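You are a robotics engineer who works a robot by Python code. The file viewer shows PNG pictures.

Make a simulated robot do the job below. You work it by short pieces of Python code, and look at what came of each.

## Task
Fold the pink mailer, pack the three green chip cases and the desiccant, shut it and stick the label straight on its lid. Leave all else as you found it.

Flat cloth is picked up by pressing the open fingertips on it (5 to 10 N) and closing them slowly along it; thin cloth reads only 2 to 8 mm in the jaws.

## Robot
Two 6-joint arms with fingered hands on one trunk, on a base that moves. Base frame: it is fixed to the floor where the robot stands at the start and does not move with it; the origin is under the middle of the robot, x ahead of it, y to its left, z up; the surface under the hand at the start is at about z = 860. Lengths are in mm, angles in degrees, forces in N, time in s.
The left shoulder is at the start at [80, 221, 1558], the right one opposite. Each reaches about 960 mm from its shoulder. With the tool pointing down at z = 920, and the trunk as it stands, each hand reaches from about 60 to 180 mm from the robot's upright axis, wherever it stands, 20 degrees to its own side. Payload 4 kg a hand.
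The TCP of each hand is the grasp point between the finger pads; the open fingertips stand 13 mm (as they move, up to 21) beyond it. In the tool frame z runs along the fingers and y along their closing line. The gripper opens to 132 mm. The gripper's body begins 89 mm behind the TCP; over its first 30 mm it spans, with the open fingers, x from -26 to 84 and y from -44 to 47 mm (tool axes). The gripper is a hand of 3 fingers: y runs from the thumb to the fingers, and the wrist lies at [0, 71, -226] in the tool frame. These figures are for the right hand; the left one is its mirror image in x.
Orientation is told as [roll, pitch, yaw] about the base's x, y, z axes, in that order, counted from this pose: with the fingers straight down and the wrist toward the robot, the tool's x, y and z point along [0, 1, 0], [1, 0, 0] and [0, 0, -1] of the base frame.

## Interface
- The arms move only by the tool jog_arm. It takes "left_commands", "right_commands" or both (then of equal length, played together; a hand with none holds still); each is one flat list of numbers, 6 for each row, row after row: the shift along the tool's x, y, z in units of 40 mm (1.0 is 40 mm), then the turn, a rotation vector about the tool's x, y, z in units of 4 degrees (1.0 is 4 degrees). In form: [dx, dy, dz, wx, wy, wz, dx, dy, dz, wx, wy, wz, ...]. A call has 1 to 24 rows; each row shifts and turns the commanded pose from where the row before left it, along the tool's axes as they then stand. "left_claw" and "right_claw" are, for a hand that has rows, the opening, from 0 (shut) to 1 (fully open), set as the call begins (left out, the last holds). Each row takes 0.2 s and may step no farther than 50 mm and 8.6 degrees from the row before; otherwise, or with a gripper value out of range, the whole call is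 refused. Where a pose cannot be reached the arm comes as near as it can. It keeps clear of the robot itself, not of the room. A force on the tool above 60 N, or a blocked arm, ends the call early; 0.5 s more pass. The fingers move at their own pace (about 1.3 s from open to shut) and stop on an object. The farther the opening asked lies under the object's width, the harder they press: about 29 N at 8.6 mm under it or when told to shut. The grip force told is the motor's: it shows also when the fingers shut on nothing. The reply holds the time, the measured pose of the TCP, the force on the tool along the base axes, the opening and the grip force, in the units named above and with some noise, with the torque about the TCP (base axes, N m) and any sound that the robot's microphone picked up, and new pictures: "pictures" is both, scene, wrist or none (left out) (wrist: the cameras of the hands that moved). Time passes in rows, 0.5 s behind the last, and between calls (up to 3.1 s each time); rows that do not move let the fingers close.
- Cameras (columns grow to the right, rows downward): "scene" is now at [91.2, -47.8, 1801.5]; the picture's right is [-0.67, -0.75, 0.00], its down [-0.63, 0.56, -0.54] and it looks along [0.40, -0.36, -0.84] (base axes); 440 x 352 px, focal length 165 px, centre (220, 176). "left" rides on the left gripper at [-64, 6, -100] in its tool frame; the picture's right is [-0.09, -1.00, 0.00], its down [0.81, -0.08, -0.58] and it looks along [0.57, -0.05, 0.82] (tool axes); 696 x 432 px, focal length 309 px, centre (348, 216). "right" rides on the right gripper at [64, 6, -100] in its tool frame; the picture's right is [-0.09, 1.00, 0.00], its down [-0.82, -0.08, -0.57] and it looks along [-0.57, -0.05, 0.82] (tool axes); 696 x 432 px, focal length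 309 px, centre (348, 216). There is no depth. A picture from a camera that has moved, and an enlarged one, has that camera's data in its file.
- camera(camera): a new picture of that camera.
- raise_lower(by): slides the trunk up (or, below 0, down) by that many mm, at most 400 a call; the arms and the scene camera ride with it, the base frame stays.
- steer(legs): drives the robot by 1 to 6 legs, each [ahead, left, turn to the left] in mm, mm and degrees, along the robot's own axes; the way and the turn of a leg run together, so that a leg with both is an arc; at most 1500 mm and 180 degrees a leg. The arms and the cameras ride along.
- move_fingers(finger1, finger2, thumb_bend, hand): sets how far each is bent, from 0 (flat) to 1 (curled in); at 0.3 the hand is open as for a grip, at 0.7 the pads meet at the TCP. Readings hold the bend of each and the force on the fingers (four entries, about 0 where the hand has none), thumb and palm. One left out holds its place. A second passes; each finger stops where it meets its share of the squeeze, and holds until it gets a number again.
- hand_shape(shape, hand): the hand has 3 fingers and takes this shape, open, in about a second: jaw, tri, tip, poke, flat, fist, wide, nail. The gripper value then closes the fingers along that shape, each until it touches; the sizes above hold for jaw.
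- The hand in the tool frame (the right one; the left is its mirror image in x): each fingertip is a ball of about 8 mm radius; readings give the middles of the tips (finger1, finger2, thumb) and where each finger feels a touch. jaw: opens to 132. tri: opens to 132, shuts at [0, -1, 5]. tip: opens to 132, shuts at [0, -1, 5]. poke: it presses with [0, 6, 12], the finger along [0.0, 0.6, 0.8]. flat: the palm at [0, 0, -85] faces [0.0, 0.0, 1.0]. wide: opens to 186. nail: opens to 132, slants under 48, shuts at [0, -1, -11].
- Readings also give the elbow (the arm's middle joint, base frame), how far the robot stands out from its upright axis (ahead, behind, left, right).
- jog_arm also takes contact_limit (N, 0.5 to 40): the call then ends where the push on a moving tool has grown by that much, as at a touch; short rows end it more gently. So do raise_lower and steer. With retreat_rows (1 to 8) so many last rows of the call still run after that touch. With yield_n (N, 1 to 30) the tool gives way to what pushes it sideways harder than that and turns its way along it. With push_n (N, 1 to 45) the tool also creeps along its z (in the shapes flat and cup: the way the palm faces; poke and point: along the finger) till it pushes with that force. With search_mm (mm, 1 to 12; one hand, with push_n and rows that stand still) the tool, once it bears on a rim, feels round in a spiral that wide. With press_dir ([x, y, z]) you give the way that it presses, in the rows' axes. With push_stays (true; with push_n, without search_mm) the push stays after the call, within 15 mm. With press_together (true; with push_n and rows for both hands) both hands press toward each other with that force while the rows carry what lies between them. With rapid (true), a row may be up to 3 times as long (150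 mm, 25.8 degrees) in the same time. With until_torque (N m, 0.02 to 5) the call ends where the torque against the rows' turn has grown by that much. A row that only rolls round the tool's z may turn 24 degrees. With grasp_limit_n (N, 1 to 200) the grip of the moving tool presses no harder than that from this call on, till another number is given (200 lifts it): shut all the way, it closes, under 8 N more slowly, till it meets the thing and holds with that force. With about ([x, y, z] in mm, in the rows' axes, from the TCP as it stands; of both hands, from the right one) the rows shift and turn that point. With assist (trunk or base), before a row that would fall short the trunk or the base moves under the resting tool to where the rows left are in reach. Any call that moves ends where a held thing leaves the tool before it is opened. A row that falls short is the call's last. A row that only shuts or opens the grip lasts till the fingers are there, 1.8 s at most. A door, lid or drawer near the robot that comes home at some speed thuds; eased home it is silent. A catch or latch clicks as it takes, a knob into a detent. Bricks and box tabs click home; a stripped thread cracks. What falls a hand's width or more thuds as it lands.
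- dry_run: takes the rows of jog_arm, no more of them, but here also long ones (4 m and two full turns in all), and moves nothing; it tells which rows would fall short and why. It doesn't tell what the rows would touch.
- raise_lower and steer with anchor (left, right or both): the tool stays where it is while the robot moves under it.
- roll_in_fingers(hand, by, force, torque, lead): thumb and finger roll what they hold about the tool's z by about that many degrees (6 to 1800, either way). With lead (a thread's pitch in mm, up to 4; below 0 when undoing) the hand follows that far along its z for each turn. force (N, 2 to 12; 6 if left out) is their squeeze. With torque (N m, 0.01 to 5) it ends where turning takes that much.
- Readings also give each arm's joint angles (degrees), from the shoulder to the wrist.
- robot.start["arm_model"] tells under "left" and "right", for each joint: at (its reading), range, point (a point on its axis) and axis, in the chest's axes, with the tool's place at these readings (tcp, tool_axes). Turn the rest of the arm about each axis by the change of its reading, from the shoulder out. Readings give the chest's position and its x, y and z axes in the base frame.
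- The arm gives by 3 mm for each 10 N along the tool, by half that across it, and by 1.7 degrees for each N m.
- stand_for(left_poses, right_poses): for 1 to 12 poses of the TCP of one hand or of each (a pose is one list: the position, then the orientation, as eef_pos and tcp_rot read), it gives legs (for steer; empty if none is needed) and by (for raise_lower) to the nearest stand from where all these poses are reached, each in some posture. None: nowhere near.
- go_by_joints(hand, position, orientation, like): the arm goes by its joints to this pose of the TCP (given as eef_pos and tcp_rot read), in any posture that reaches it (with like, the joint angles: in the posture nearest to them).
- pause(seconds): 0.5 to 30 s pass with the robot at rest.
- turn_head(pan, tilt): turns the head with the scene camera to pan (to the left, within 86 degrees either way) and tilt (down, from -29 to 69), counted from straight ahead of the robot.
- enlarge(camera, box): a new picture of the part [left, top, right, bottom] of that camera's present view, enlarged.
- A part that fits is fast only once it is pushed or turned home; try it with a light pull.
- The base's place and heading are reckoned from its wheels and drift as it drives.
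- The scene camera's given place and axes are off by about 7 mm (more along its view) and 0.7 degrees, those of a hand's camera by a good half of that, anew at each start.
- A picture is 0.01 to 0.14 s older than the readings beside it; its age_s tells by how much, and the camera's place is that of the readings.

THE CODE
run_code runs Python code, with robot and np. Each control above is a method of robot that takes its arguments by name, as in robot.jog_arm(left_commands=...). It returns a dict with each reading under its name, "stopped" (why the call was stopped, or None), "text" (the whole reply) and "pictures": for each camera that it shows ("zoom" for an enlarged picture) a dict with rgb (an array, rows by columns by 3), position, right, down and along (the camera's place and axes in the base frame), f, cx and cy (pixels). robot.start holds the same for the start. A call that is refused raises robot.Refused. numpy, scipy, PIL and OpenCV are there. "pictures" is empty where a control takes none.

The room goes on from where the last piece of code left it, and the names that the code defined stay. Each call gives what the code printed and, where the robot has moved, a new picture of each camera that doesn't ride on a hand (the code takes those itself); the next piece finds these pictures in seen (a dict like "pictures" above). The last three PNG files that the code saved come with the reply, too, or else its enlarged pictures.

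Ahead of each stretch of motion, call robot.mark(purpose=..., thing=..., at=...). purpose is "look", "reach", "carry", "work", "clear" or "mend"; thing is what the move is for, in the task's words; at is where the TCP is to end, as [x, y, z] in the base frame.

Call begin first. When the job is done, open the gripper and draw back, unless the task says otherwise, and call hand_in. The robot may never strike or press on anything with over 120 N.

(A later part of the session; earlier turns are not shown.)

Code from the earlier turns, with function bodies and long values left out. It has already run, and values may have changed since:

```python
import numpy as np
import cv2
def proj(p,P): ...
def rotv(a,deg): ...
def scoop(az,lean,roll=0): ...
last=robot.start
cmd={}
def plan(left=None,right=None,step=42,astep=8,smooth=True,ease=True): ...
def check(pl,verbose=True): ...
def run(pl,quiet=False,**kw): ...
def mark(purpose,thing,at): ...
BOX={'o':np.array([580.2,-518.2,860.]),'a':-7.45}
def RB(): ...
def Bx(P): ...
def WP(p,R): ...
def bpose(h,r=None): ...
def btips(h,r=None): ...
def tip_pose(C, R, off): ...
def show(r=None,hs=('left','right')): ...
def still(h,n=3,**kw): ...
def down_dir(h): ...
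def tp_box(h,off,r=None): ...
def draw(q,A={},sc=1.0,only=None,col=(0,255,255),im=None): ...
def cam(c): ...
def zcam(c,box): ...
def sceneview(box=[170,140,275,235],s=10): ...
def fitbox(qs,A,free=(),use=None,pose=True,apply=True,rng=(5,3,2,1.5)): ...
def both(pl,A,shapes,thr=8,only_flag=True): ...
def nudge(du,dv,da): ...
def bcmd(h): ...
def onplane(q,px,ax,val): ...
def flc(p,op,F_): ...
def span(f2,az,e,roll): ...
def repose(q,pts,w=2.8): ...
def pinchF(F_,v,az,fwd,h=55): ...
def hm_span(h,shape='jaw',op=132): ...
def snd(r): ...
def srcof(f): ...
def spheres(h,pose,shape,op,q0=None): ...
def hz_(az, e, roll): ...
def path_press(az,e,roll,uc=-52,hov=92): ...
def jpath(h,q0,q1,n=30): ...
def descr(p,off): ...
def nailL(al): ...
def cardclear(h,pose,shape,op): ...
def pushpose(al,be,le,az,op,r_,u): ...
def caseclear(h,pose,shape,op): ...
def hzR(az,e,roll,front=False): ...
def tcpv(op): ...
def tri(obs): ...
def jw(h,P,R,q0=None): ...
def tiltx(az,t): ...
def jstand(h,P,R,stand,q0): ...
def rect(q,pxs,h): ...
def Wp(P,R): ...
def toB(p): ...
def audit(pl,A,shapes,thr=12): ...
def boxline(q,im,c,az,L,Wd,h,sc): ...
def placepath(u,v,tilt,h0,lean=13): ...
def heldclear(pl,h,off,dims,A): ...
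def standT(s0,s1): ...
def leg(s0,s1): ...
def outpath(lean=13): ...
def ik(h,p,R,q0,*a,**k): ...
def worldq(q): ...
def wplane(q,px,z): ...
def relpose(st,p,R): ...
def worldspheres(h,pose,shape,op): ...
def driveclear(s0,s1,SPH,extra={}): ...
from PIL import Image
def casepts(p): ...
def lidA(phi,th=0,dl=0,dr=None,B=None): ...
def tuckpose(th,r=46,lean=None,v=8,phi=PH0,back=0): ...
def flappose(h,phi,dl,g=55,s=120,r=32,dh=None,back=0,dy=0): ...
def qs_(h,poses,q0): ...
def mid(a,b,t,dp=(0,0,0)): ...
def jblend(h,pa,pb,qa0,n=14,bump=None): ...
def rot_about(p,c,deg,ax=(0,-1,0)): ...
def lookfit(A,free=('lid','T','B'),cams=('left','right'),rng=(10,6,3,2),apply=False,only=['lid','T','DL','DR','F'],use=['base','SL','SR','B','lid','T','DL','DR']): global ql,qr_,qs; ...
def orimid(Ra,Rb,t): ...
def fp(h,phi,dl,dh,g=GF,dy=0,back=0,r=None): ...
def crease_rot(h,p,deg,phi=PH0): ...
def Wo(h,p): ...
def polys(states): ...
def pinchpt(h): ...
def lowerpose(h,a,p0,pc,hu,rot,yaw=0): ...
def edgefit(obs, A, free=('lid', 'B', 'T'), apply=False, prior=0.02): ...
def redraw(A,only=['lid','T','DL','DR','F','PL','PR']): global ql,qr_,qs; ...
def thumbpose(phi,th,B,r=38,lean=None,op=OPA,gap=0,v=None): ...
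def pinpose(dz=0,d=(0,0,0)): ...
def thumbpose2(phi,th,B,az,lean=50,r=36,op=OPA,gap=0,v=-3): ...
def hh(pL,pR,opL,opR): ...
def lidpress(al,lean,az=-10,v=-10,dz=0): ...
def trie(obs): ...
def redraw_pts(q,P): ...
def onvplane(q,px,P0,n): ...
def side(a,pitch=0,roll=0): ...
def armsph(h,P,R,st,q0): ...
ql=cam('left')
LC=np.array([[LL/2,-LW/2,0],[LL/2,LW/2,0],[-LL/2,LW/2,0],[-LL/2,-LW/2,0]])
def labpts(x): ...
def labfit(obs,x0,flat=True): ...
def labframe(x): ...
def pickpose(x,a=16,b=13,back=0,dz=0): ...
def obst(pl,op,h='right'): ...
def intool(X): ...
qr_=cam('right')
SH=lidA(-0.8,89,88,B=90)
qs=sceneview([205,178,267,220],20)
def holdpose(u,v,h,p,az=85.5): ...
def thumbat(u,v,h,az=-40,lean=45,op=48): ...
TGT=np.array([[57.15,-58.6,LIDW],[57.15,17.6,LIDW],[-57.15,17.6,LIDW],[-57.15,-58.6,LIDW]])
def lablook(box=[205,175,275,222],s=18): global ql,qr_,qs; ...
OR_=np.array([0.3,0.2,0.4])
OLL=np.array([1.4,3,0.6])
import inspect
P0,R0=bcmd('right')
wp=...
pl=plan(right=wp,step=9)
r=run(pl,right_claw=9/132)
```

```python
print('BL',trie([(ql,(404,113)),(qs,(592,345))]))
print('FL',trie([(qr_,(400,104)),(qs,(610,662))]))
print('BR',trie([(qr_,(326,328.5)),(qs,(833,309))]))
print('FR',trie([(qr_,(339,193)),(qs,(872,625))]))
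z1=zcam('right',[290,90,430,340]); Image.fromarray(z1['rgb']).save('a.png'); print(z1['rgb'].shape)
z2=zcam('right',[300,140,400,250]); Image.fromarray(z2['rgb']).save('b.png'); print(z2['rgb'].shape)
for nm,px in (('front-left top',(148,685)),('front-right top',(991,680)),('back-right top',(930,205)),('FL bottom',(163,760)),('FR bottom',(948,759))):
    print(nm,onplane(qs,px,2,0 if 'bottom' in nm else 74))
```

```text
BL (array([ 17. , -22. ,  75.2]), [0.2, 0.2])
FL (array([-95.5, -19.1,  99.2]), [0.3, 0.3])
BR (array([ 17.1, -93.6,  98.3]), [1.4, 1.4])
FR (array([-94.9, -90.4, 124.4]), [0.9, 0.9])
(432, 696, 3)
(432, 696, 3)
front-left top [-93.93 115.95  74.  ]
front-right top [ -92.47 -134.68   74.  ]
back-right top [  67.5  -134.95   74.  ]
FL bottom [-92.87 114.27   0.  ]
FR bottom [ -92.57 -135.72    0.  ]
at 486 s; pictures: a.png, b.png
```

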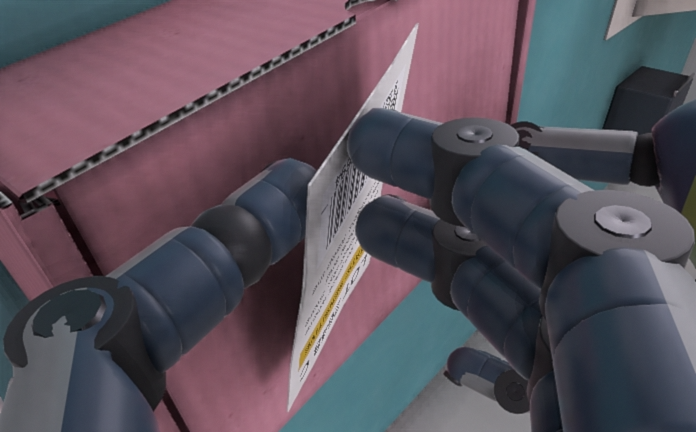

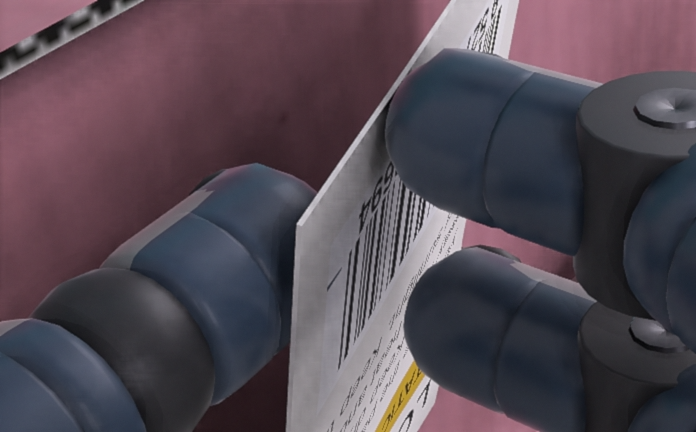

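```python
import types
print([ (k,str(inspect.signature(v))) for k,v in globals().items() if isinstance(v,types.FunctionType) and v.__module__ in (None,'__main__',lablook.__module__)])
print(OR_,OLL,SH)
```

```text
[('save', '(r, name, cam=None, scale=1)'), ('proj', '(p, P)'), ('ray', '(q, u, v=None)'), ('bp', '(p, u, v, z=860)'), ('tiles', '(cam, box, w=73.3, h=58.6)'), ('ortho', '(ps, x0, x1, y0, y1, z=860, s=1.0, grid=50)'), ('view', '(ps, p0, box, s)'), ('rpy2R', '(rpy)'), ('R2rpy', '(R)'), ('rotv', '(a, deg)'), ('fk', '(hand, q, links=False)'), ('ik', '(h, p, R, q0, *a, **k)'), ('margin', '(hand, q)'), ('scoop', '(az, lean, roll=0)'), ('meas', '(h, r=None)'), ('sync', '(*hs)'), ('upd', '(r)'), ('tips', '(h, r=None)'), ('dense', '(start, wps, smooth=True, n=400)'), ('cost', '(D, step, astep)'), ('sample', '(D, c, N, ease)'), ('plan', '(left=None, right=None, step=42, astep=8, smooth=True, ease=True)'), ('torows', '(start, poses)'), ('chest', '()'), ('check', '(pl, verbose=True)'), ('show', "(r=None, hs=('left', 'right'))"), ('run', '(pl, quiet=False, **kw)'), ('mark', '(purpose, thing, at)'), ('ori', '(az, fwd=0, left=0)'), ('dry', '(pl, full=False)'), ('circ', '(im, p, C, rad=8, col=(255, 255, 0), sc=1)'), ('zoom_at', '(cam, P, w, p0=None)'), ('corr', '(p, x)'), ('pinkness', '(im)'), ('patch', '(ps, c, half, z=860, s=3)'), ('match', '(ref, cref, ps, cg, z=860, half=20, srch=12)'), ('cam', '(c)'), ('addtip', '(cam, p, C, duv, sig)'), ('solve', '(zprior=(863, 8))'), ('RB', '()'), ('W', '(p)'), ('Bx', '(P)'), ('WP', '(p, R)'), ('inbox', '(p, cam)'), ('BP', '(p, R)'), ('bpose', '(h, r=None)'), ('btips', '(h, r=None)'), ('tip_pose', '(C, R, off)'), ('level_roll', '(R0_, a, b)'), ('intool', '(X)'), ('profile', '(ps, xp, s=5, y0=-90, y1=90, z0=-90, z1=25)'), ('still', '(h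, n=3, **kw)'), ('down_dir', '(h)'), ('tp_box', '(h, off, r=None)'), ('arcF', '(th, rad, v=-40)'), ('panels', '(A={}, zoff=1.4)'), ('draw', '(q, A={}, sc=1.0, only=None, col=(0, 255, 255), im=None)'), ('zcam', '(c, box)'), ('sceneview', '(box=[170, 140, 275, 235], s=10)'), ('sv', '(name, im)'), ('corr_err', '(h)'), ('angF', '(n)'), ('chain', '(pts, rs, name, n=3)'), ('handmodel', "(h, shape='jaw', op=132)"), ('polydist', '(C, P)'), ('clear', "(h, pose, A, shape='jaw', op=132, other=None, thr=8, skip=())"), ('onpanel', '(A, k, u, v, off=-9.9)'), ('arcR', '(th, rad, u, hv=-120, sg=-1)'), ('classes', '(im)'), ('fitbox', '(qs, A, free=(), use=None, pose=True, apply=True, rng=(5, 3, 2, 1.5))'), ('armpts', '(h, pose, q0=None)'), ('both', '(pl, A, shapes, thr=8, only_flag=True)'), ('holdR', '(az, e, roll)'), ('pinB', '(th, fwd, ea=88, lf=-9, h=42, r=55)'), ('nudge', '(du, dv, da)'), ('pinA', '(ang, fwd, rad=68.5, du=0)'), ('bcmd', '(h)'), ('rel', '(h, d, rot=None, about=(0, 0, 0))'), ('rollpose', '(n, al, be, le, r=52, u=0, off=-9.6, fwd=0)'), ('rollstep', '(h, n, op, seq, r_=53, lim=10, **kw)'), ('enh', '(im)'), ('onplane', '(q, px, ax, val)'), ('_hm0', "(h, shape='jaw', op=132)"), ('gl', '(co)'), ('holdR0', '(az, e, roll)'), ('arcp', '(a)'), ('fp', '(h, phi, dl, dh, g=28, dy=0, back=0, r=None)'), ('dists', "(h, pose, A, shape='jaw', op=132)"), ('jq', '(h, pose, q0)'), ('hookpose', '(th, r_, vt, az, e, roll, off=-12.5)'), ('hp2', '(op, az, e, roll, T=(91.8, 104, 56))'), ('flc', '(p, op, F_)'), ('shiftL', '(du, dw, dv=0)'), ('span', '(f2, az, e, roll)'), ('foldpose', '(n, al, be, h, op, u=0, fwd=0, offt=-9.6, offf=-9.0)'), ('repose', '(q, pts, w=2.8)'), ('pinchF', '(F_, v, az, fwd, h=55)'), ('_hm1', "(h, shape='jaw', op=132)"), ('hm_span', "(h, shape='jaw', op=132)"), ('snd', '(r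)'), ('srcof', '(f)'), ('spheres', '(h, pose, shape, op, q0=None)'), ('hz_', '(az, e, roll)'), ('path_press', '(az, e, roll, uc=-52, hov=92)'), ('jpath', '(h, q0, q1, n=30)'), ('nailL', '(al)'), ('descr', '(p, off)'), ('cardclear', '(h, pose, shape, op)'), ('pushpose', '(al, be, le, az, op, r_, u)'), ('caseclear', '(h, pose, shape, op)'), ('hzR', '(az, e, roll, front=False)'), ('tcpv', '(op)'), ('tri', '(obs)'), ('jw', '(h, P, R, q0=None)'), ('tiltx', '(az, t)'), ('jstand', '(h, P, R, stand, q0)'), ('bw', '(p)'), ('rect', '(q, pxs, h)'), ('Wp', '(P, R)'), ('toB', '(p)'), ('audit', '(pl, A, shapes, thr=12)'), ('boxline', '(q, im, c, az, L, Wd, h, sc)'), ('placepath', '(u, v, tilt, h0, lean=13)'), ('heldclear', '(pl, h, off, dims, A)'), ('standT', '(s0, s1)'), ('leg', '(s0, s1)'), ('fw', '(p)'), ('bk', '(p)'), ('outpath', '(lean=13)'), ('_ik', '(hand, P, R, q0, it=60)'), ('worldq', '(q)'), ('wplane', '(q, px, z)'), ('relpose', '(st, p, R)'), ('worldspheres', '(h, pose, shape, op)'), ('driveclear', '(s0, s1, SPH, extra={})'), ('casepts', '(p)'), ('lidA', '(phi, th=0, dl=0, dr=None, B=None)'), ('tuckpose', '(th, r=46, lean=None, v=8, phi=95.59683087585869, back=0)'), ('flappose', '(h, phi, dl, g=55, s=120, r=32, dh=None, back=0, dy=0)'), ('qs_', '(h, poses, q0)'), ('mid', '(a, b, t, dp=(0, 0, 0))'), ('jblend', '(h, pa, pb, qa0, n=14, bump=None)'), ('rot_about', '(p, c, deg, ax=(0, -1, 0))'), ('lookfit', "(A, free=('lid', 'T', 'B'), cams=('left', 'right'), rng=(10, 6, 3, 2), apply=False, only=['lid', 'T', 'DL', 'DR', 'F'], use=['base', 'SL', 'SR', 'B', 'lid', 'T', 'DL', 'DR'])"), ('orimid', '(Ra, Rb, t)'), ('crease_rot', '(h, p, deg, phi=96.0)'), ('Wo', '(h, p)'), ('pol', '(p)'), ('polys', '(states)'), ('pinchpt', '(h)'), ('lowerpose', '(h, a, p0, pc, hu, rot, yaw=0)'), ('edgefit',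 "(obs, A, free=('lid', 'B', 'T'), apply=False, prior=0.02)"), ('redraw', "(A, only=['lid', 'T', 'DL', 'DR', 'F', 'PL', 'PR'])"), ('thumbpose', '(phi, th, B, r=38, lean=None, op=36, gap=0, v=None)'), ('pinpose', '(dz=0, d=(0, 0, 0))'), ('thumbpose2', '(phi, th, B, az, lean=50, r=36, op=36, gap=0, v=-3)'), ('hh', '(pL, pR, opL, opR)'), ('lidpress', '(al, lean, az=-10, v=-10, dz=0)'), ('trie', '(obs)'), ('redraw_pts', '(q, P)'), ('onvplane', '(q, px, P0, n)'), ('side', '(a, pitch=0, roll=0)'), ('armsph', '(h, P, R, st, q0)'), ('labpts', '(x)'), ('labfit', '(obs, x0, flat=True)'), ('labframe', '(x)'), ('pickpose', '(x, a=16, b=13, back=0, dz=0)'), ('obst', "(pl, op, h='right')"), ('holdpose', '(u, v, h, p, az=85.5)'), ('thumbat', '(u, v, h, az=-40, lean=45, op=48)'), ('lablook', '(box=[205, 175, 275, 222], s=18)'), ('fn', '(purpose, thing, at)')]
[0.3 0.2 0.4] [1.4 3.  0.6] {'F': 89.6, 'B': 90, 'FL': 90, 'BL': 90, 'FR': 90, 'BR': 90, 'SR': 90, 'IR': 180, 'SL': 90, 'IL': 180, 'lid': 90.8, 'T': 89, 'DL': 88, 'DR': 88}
at 486 s; pictures: none, as the robot has not moved
```

```python
BOXprev=dict(o=BOX['o'].copy(),a=BOX['a'])
nudge(-13,-10,0.2)
for it in range(2):
    ql=cam('left'); qr_=cam('right'); qs=sceneview([205,175,275,222],18)
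    _=fitbox([qs,ql,qr_],SH,use=['base','SL','SR','B','F','lid','PL','PR'],rng=(3,2,1.5))
print(BOX)
ql=cam('left'); qr_=cam('right'); qs=sceneview([205,175,275,222],18)
for q_,sc,f in ((ql,2,'a.png'),(qr_,2,'b.png'),(qs,1,'c.png')):
    im=draw(q_,SH,sc,only=['lid','F','PL','PR']); uv,d=proj(q_,TGT); cv2.polylines(im,[np.round((uv*sc-.5)*16).astype(np.int32)],True,(255,255,0),1,cv2.LINE_AA,4); Image.fromarray(im).save(f)
print(LC)
```

```text
fit n [260, 115, 319] rms 1.31 pose [ 0.84  2.38 -0.38] {}
fit n [246, 118, 328] rms 1.29 pose [ 0.05  0.49 -0.  ] {}
{'o': array([ 513.73, -624.09,  860.  ]), 'a': np.float64(2.0785686972715016)}
[[ 57.15 -38.1    0.  ]
 [ 57.15  38.1    0.  ]
 [-57.15  38.1    0.  ]
 [-57.15 -38.1    0.  ]]
at 486 s; pictures: a.png, b.png, c.png
```

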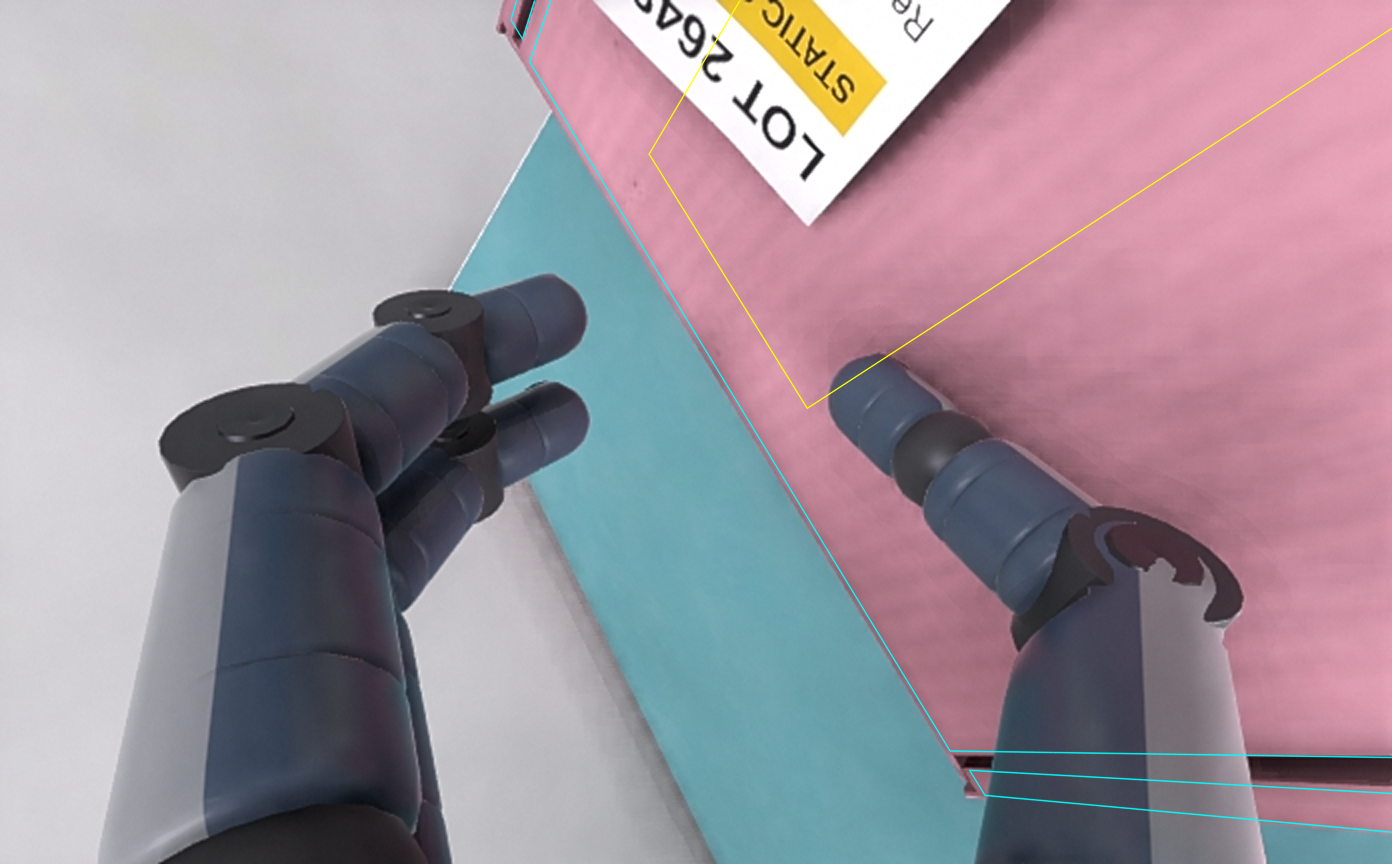

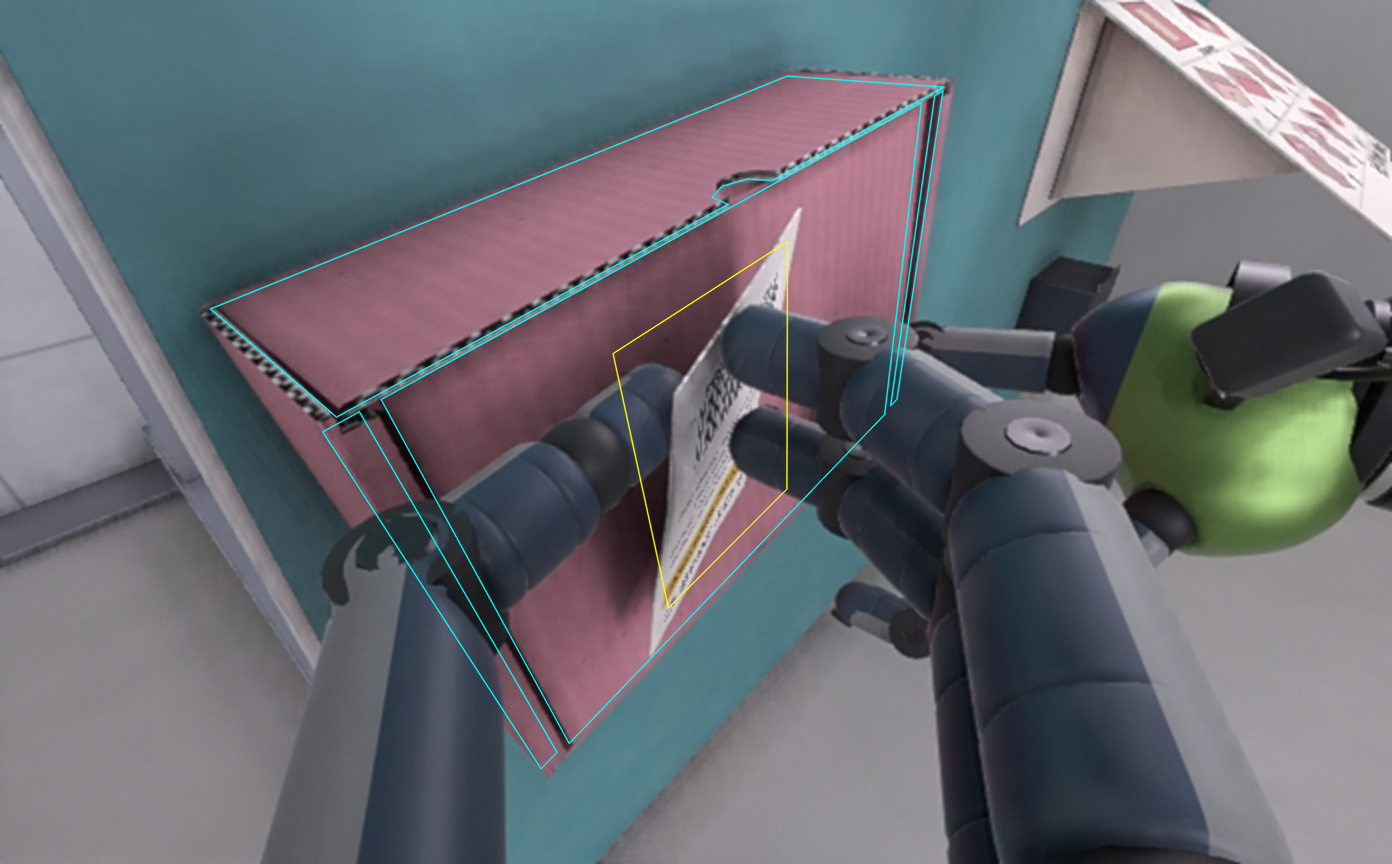

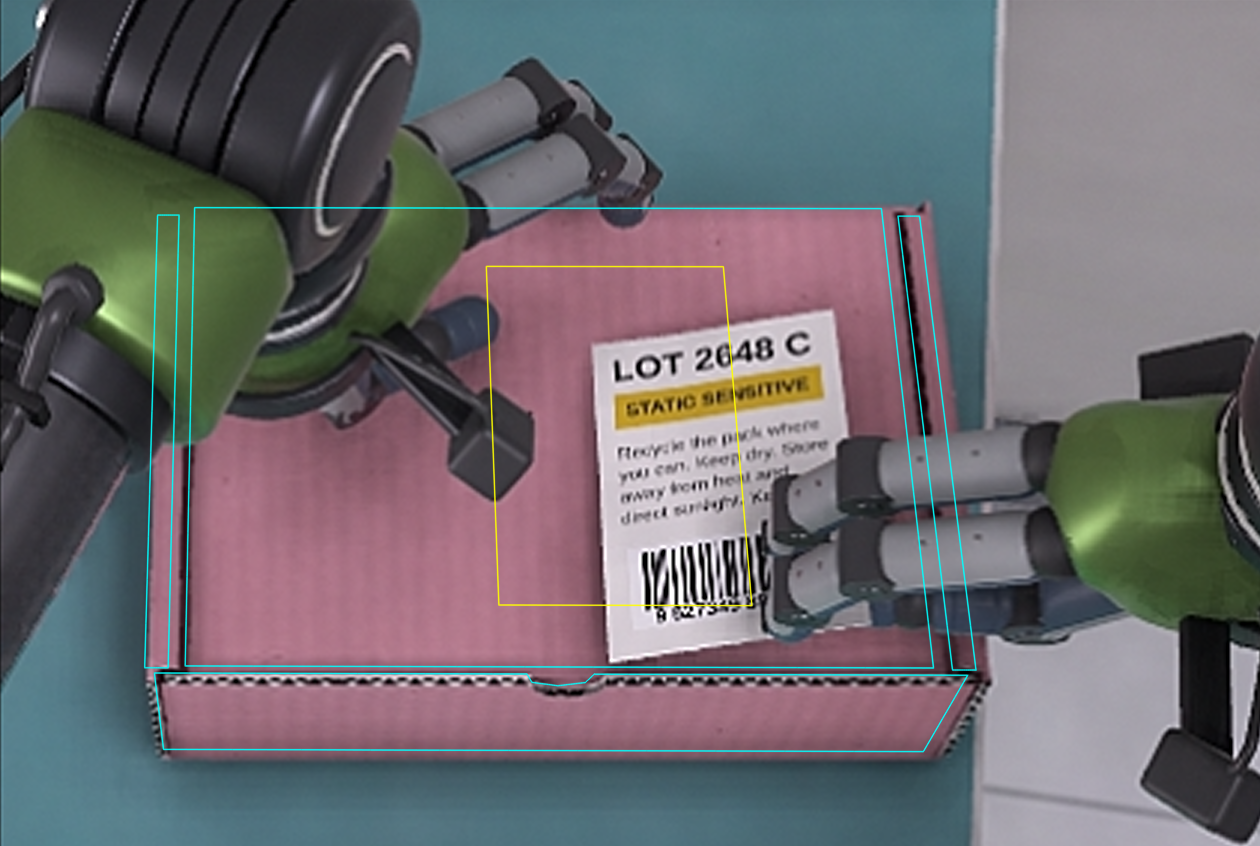

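```python
BOX['o']=BOXprev['o'].copy(); BOX['a']=BOXprev['a']; nudge(-12.7,-9.4,0.15)
ql=cam('left'); qr_=cam('right'); qs=sceneview([205,175,275,222],18)
xl=labfit([(ql,1,(404,113)),(qs,1,(592,345)),(qr_,2,(400,104)),(qs,2,(610,662)),(qr_,0,(326,328.5)),(qs,0,(833,309)),(qr_,3,(339,193)),(qs,3,(872,625))],np.array([-26,-46,99,-1,12,-18.]),flat=False)
PL_=labpts(xl); print(PL_)
Rl=rotv([0,0,1],xl[3])@rotv([0,1,0],xl[4])@rotv([1,0,0],xl[5])
th=btips('right')[2]; print('thumb',th,'in label frame',Rl.T@(th-xl[:3]))
print('f1,f2 in label frame',(btips('right')[:2]-xl[:3])@Rl)
print('touch',Rl.T@(tp_box('right',last['right_touch'][2])-xl[:3]))
print('LH',btips('left'))
```

```text
[-26.3 -46.6  99.   -2.1  12.  -17.8] res [-0.6 -0.1 -0.4 -0.6  0.3 -0.3 -0.9  0.8  0.5  0.1  1.2 -0.1  1.1 -2.   1.   0.3  0.5  0.1  0.8 -1.5 -0.6 -0.2  0.8 -0.2]
[[ 30.68 -85.01  98.54]
 [ 28.54 -12.35  75.71]
 [-83.19  -8.18  99.44]
 [-81.05 -80.84 122.27]]
thumb [-63.98 -75.55 107.7 ] in label frame [-37.63 -29.16  -8.42]
f1,f2 in label frame [[-52.48 -18.52   8.45]
 [-29.91 -20.64  13.9 ]]
touch [-37.96 -30.22  -0.36]
LH [[ 52.37 -18.24 130.39]
 [ 71.71  -4.54 129.31]
 [ 34.05  27.13  84.64]]
at 486 s; pictures: 1824_zoom.png, 1825_zoom.png
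```

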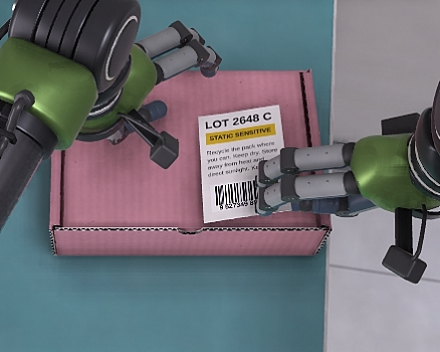

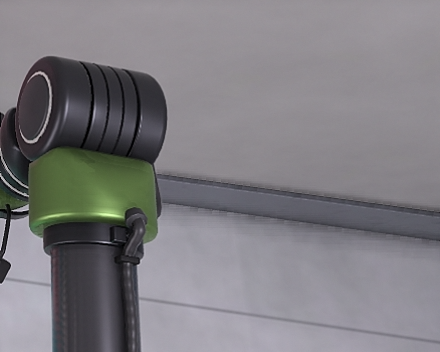

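```python
P0,R0=bcmd('right'); Pm,Rm=bpose('right'); OR2=Pm-P0; print('offset',OR2)
offT=Rm.T@(btips('right')[2]-Pm); print(offT)
def rthumb(u,v,w,dyaw): 
    R=rotv([0,0,1],dyaw)@R0; return (np.array([u,v,w])-R@offT-OR2*0.7,R)
wps=[rthumb(-60,-71.5,100,0.5),rthumb(-52.5,-63,92.5,1.3),rthumb(-46,-55.5,90.5,1.9)]
pl=plan(right=[WP(*p) for p in wps],step=6,astep=2); check(pl)
mark('mend','label',pl['right'][-1][0])
r=run(pl); show(r,['left'])
lablook()
```

```text
offset [0.69 0.52 0.54]
[  0.1 -11.1   4.3]
right 7 margins [22, 23, 24, 24, 24, 25, 25] end q [  4.19  -5.45   0.    98.65   8.19 -89.79 -92.02]
t 488.2 ["right joints allow a turn about the tool's z of: [40.0, -70.0]"]
right box [-46.52 -50.8  101.2 ] err [ 0.42  0.84 -0.04] aerr 0.4 F [0.4  0.08 0.  ] w 6.1 ff [0.0, 0.0, 0.0, 0.0, 0.5, 0.0] touch [None, None, [-2.2, -4.1, 0.8]]
   tips [[-57.8, -39.7, 105.8], [-34.5, -40.2, 106.7], [-46.1, -55.0, 90.1]]
t 488.2 ["right joints allow a turn about the tool's z of: [40.0, -70.0]"]
left box [ 45.64  10.48 109.8 ] err [ 2.48  3.   -2.71] aerr 0.2 F [-0.98  0.44  2.  ] w 48.8 ff [0.0, 0.0, 0.0, 0.0, 3.0, 0.0] touch [None, None, [4.7, -35.7, 13.5]]
   tips [[51.3, -17.9, 129.4], [70.6, -4.2, 128.3], [33.2, 27.4, 83.5]]
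at 488 s; pictures: scene, a.png, b.png, c.png
```

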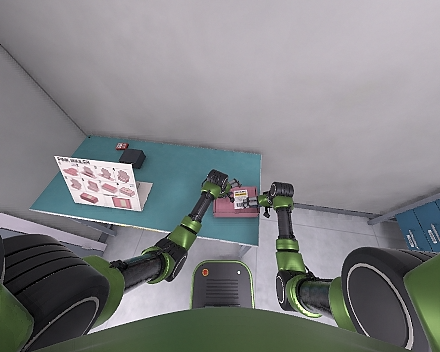

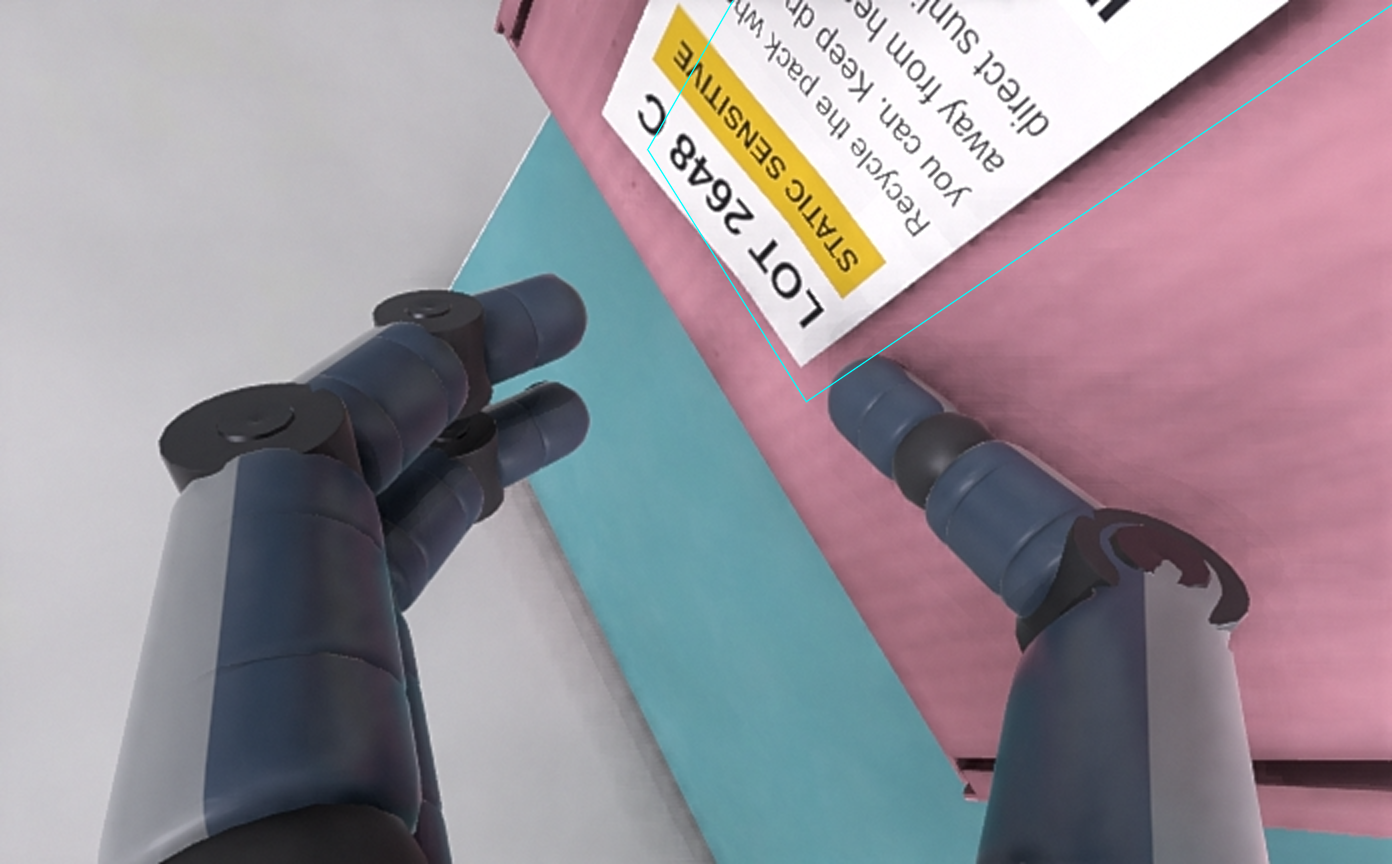

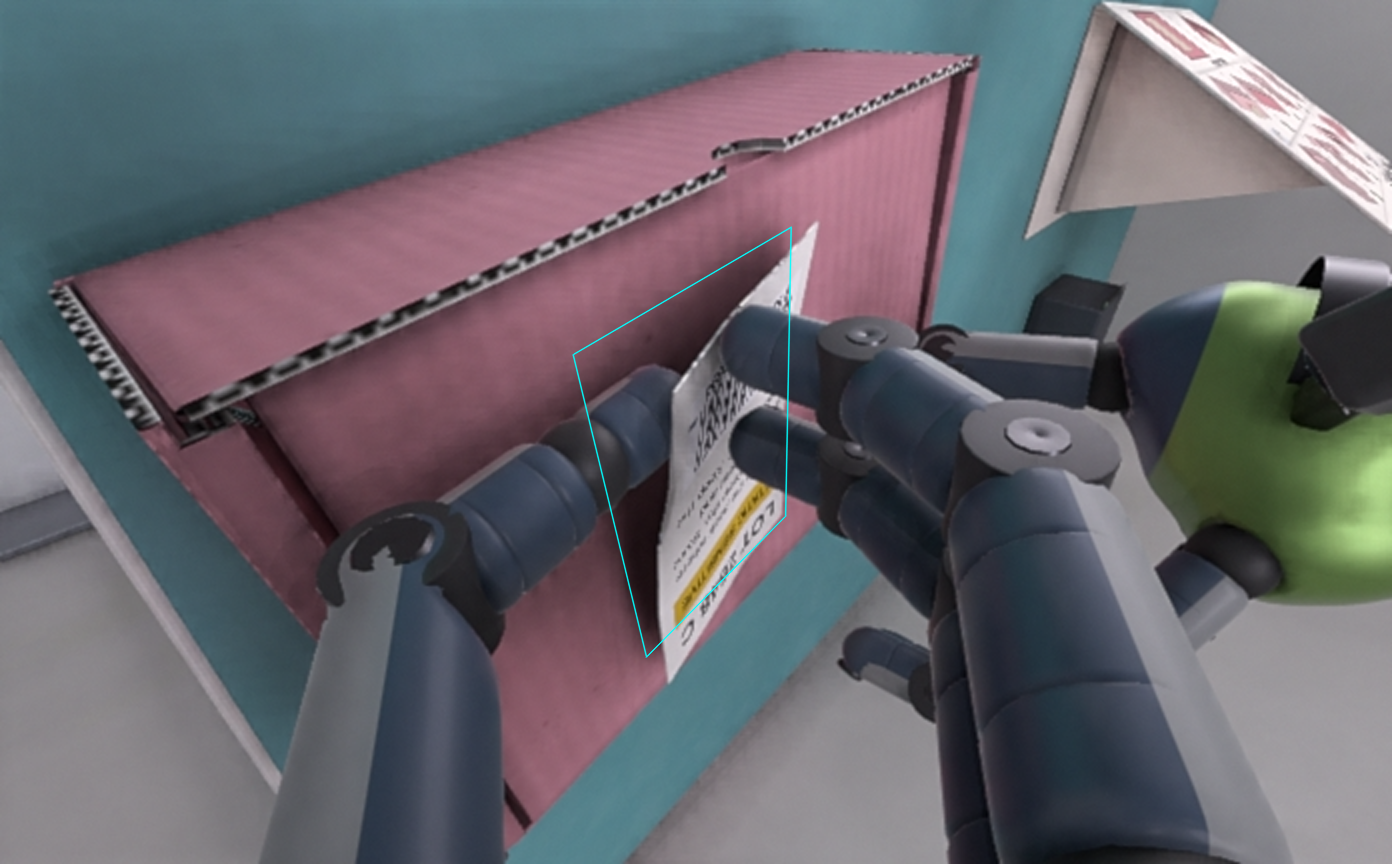

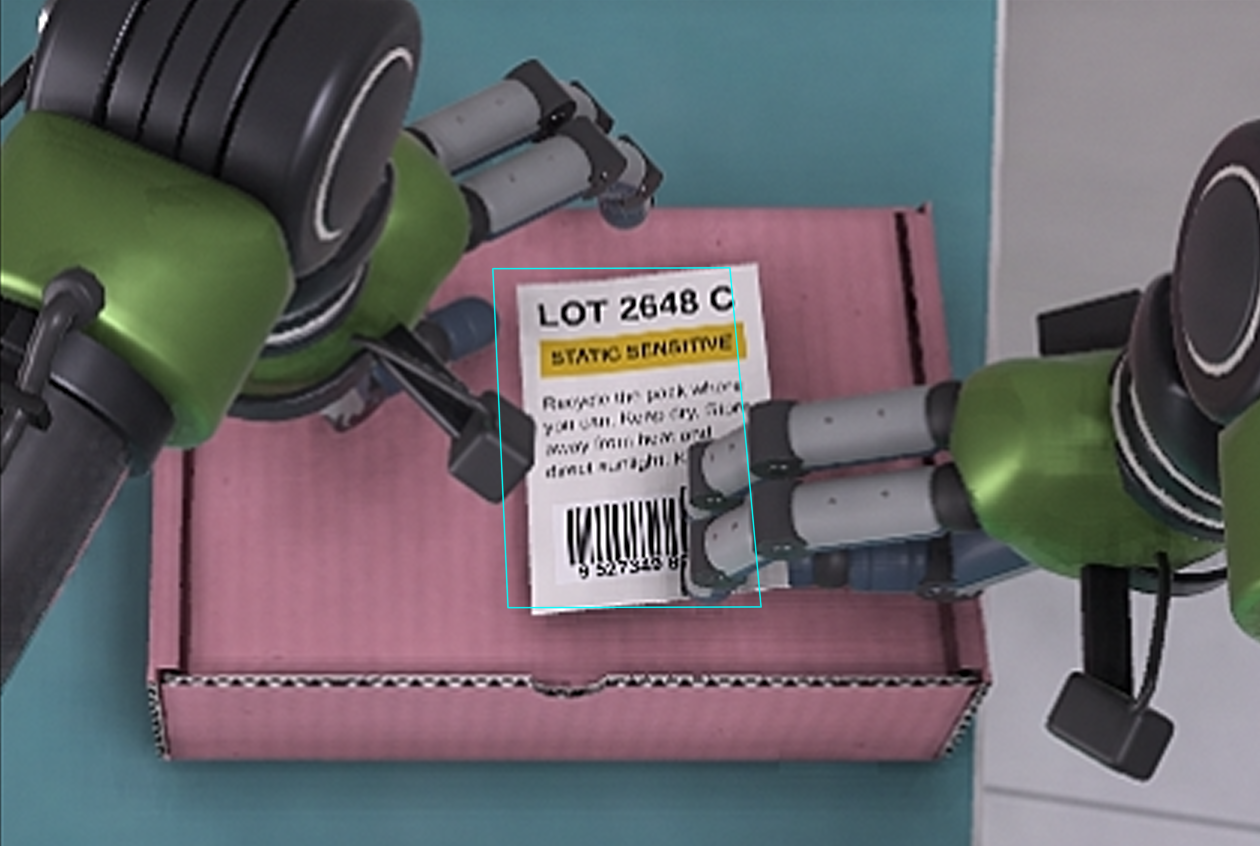

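```python
print(last['time'])
lablook()
print('BL',trie([(ql,(401,183.5)),(qs,(517,286))]))
print('FL',trie([(qr_,(409,110.5)),(qs,(533,615))]))
print('BR',trie([(ql,(301,57.5)),(qr_,(334,341)),(qs,(757,263))]))
print('FR',trie([(qr_,(336.5,195)),(qs,(790,587))]))
print('scene on lid: BL',onplane(qs,(517,286),2,75),'FL',onplane(qs,(533,615),2,75))
```

```text
488.2
BL (array([48.7, 10.6, 78.9]), [0.1, 0.1])
FL (array([-63.7,  11.2,  86.7]), [0.3, 0.3])
BR (array([ 50.4, -63.7,  89.3]), [0.2, 1.2, 1.3])
FR (array([-63.5, -62. , 106.6]), [0.3, 0.3])
scene on lid: BL [50.66 10.14 75.  ] FL [-59.66  10.23  75.  ]
at 488 s; pictures: a.png, b.png, c.png
```

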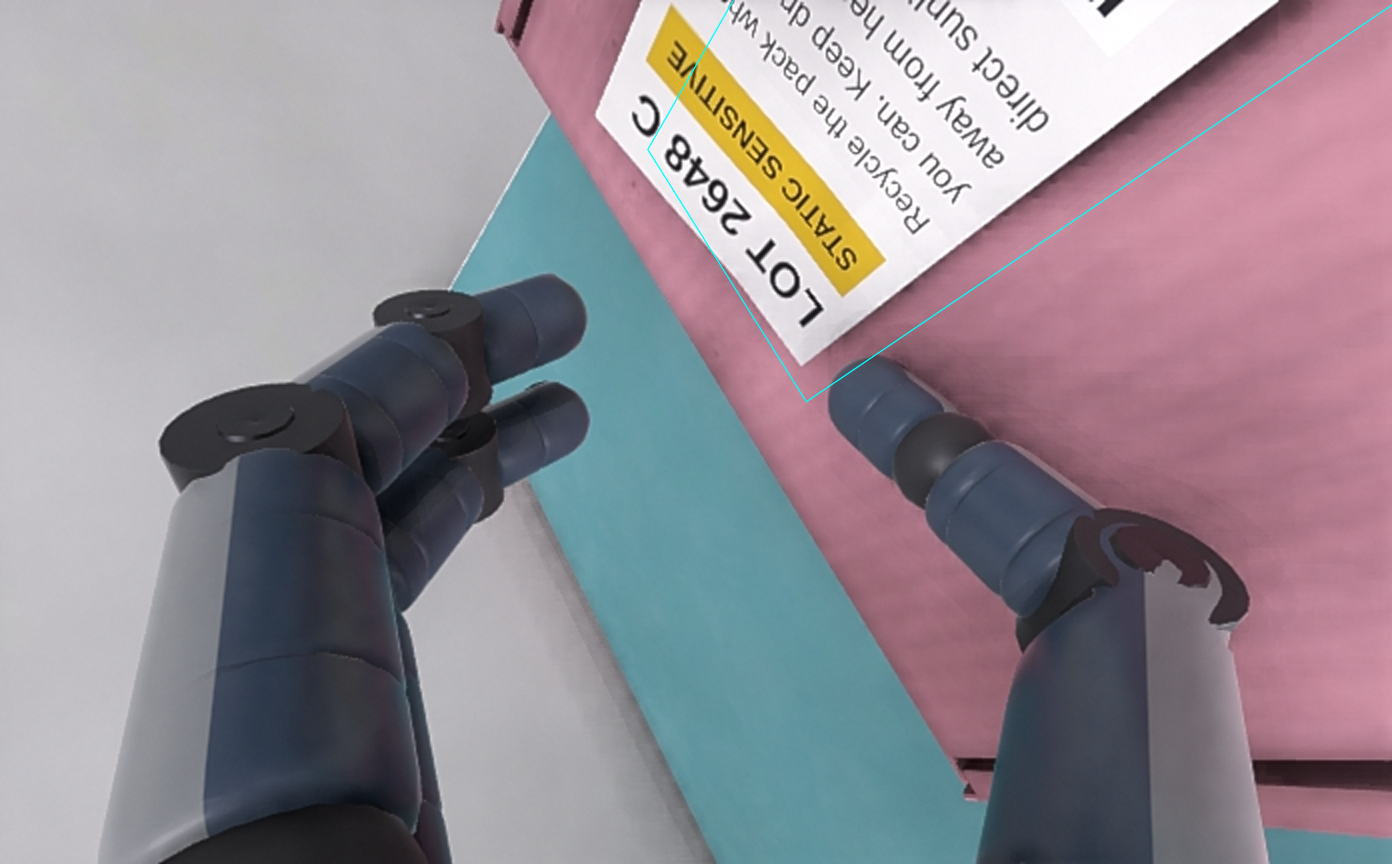

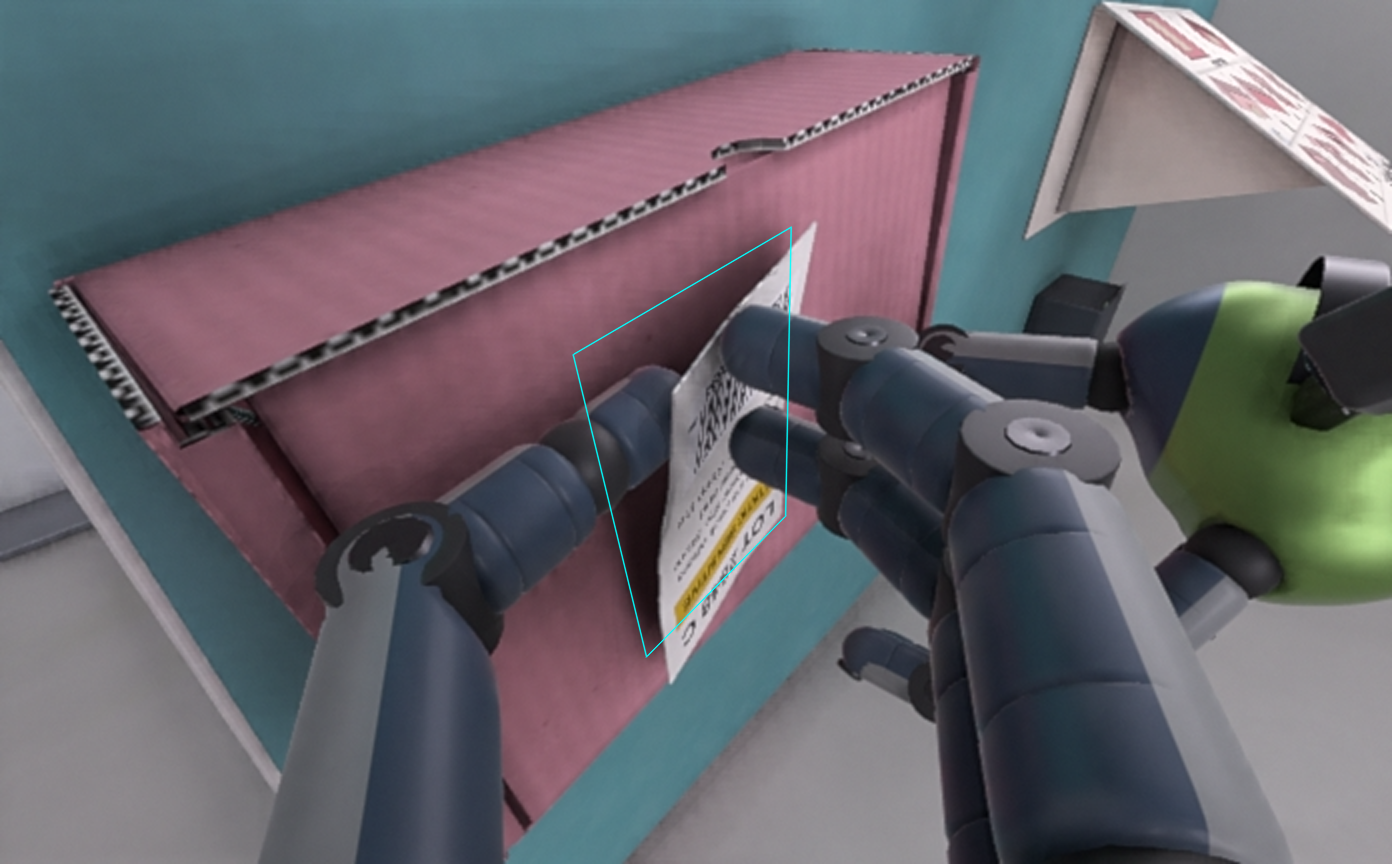

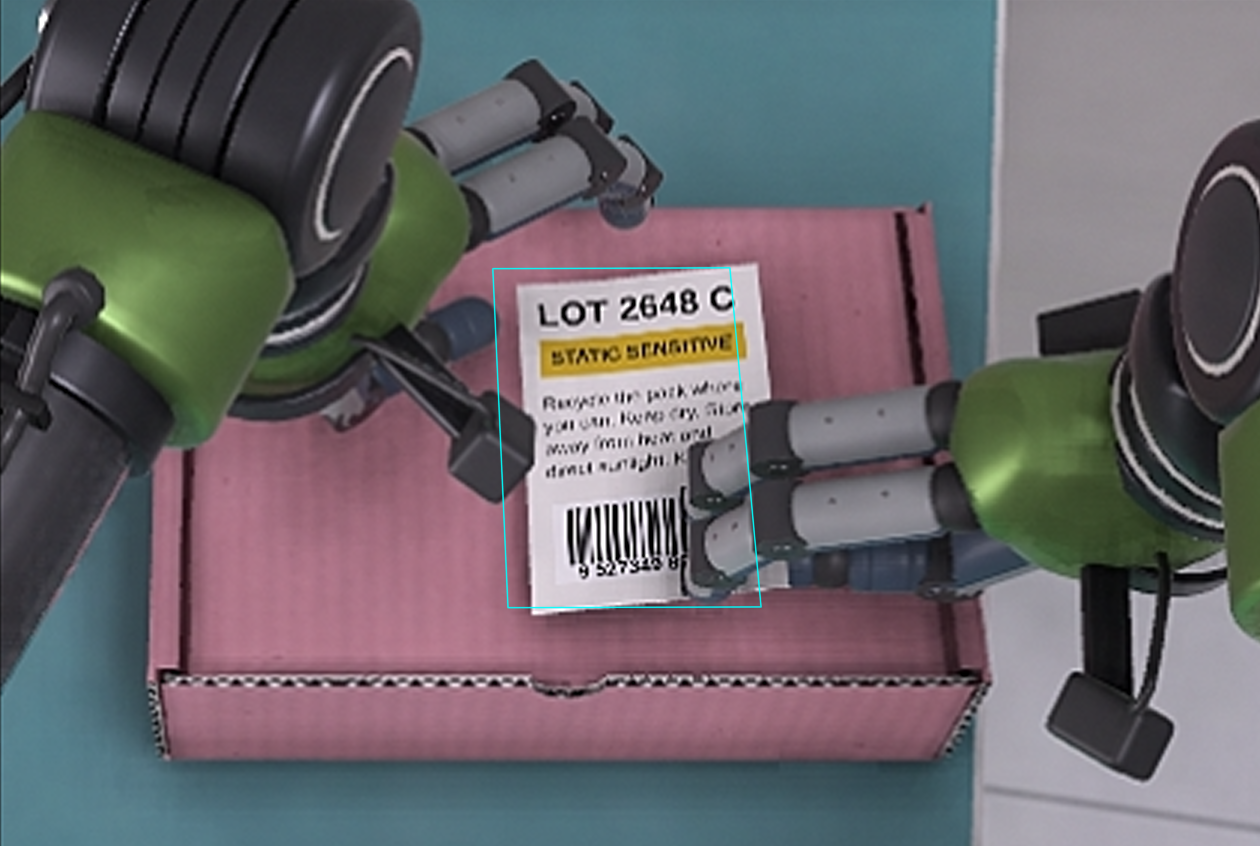

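```python
pR=rthumb(-39,-46.8,88.0,2.2)
pRm=(pR[0]+OR2*0.7,pR[1])
for (u,v) in ((-15,5),(-25,5),(-10,0),(-35,8)):
  for az in (-54,-40,-25,-10):
    for op in (48,25):
        p=thumbat(u,v,0,az=az,op=op); print((u,v),az,op,hh(p,pRm,op,6))
```

```text
(-15, 5) -54 48 ('f1', 'f2', 11, 24, 25)
(-15, 5) -54 25 ('f1', 'f2', 6, 25, 25)
(-15, 5) -40 48 ('f1', 'f2', 19, 25, 25)
(-15, 5) -40 25 ('f1', 'f2', 13, 26, 25)
(-15, 5) -25 48 ('cam', 'f1', 16, 24, 25)
(-15, 5) -25 25 ('cam', 'f1', 18, 26, 25)
(-15, 5) -10 48 ('cam', 'f1', 1, 24, 25)
(-15, 5) -10 25 ('cam', 'f1', 2, 25, 25)
(-25, 5) -54 48 ('f1', 'f2', 2, 24, 25)
(-25, 5) -54 25 ('f1tip', 'f2', -2, 25, 25)
(-25, 5) -40 48 ('f1', 'f2', 12, 24, 25)
(-25, 5) -40 25 ('f1', 'f2', 5, 26, 25)
(-25, 5) -25 48 ('f1', 'f2', 20, 24, 25)
(-25, 5) -25 25 ('f1', 'f2', 12, 25, 25)
(-25, 5) -10 48 ('cam', 'f1', 7, 24, 25)
(-25, 5) -10 25 ('cam', 'f1', 10, 25, 25)
(-10, 0) -54 48 ('f1', 'f2', 14, 25, 25)
(-10, 0) -54 25 ('f1', 'f2', 9, 26, 25)
(-10, 0) -40 48 ('f1', 'f2', 21, 25, 25)
(-10, 0) -40 25 ('f1', 'f2', 15, 26, 25)
(-10, 0) -25 48 ('cam', 'f1', 11, 25, 25)
(-10, 0) -25 25 ('cam', 'f1', 12, 26, 25)
(-10, 0) -10 48 ('cam', 'f1', -2, 24, 25)
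(-10, 0) -10 25 ('cam', 'f1', -3, 25, 25)
(-35, 8) -54 48 ('f1', 'f2', -4, 24, 25)
(-35, 8) -54 25 ('f1tip', 'f2', -5, 25, 25)
(-35, 8) -40 48 ('f1', 'f2', 5, 24, 25)
(-35, 8) -40 25 ('f1tip', 'f2', 0, 25, 25)
(-35, 8) -25 48 ('f1', 'f2', 15, 24, 25)
(-35, 8) -25 25 ('f1tip', 'f2', 8, 25, 25)
(-35, 8) -10 48 ('cam', 'f1', 16, 24, 25)
(-35, 8) -10 25 ('f1', 'f2', 15, 25, 25)
at 488 s; pictures: none, as the robot has not moved
```

```python
cmd['left']=(cmd['left'][0]+np.array([0,0,-3.8]),cmd['left'][1])
PL0,RL0=bcmd('left')
def LT(u,v,h,az=-36,op=48,lean=45):
    p=thumbat(u,v,h,az=az,op=op,lean=lean); return (p[0]-OLL,p[1])
wl=[(PL0+np.array([0,1.5,10.]),RL0),LT(22,24,20,az=-50),LT(-5,12,21,az=-41),LT(-20,5,15)]
pl=plan(left=[WP(*p) for p in wl],step=12,astep=5)
N=len(pl['left']); print(N)
pr=plan(right=[WP(*pR)],step=2.5)['right']; print(len(pr))
pl['right']=(pr+[pr[-1]]*N)[:N]
check(pl)
print([hh((Bx(a[0])+OLL,RB().T@a[1]),(Bx(b[0]),RB().T@b[1]),48,6)[2] for a,b in zip(pl['left'],pl['right'])])
mark('mend','label',pl['left'][-1][0])
r=run(pl)
lablook()
```

```text
7
6
left 7 margins [24, 22, 22, 21, 21, 22, 22] end q [-37.34   2.29   0.    95.11  -0.03 -92.44   1.61]
right 7 margins [25, 25, 25, 25, 25, 25, 25] end q [  2.73  -4.39   0.    97.17   8.12 -89.19 -90.93]
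[61, 60, 52, 45, 33, 25, 22]
t 490.4 ["left joints allow a turn about the tool's z of: [170.0, -170.0]", "right joints allow a turn about the tool's z of: [40.0, -70.0]"]
left box [ -2.77  -7.7  125.4 ] err [2.33 2.15 1.89] aerr 0.2 F [-0.23 -0.69  0.1 ] w 47.7 ff [0.0, 0.0, 0.0, 0.1, 0.0, 0.0] touch None
   tips [[11.4, -32.8, 145.0], [25.5, -13.8, 144.0], [-19.7, 4.2, 97.3]]
right box [-40.05 -42.26  98.2 ] err [-0.09  0.68 -0.54] aerr 0.0 F [ 0.1 -0.   0.3] w 8.3 ff [0.1, 0.0, 0.0, 0.0, 0.5, 0.0] touch [None, None, [-1.6, -3.9, -0.1]]
   tips [[-51.5, -31.3, 102.7], [-28.2, -31.6, 103.8], [-39.7, -47.8, 87.2]]
at 490 s; pictures: scene, a.png, b.png, c.png
```

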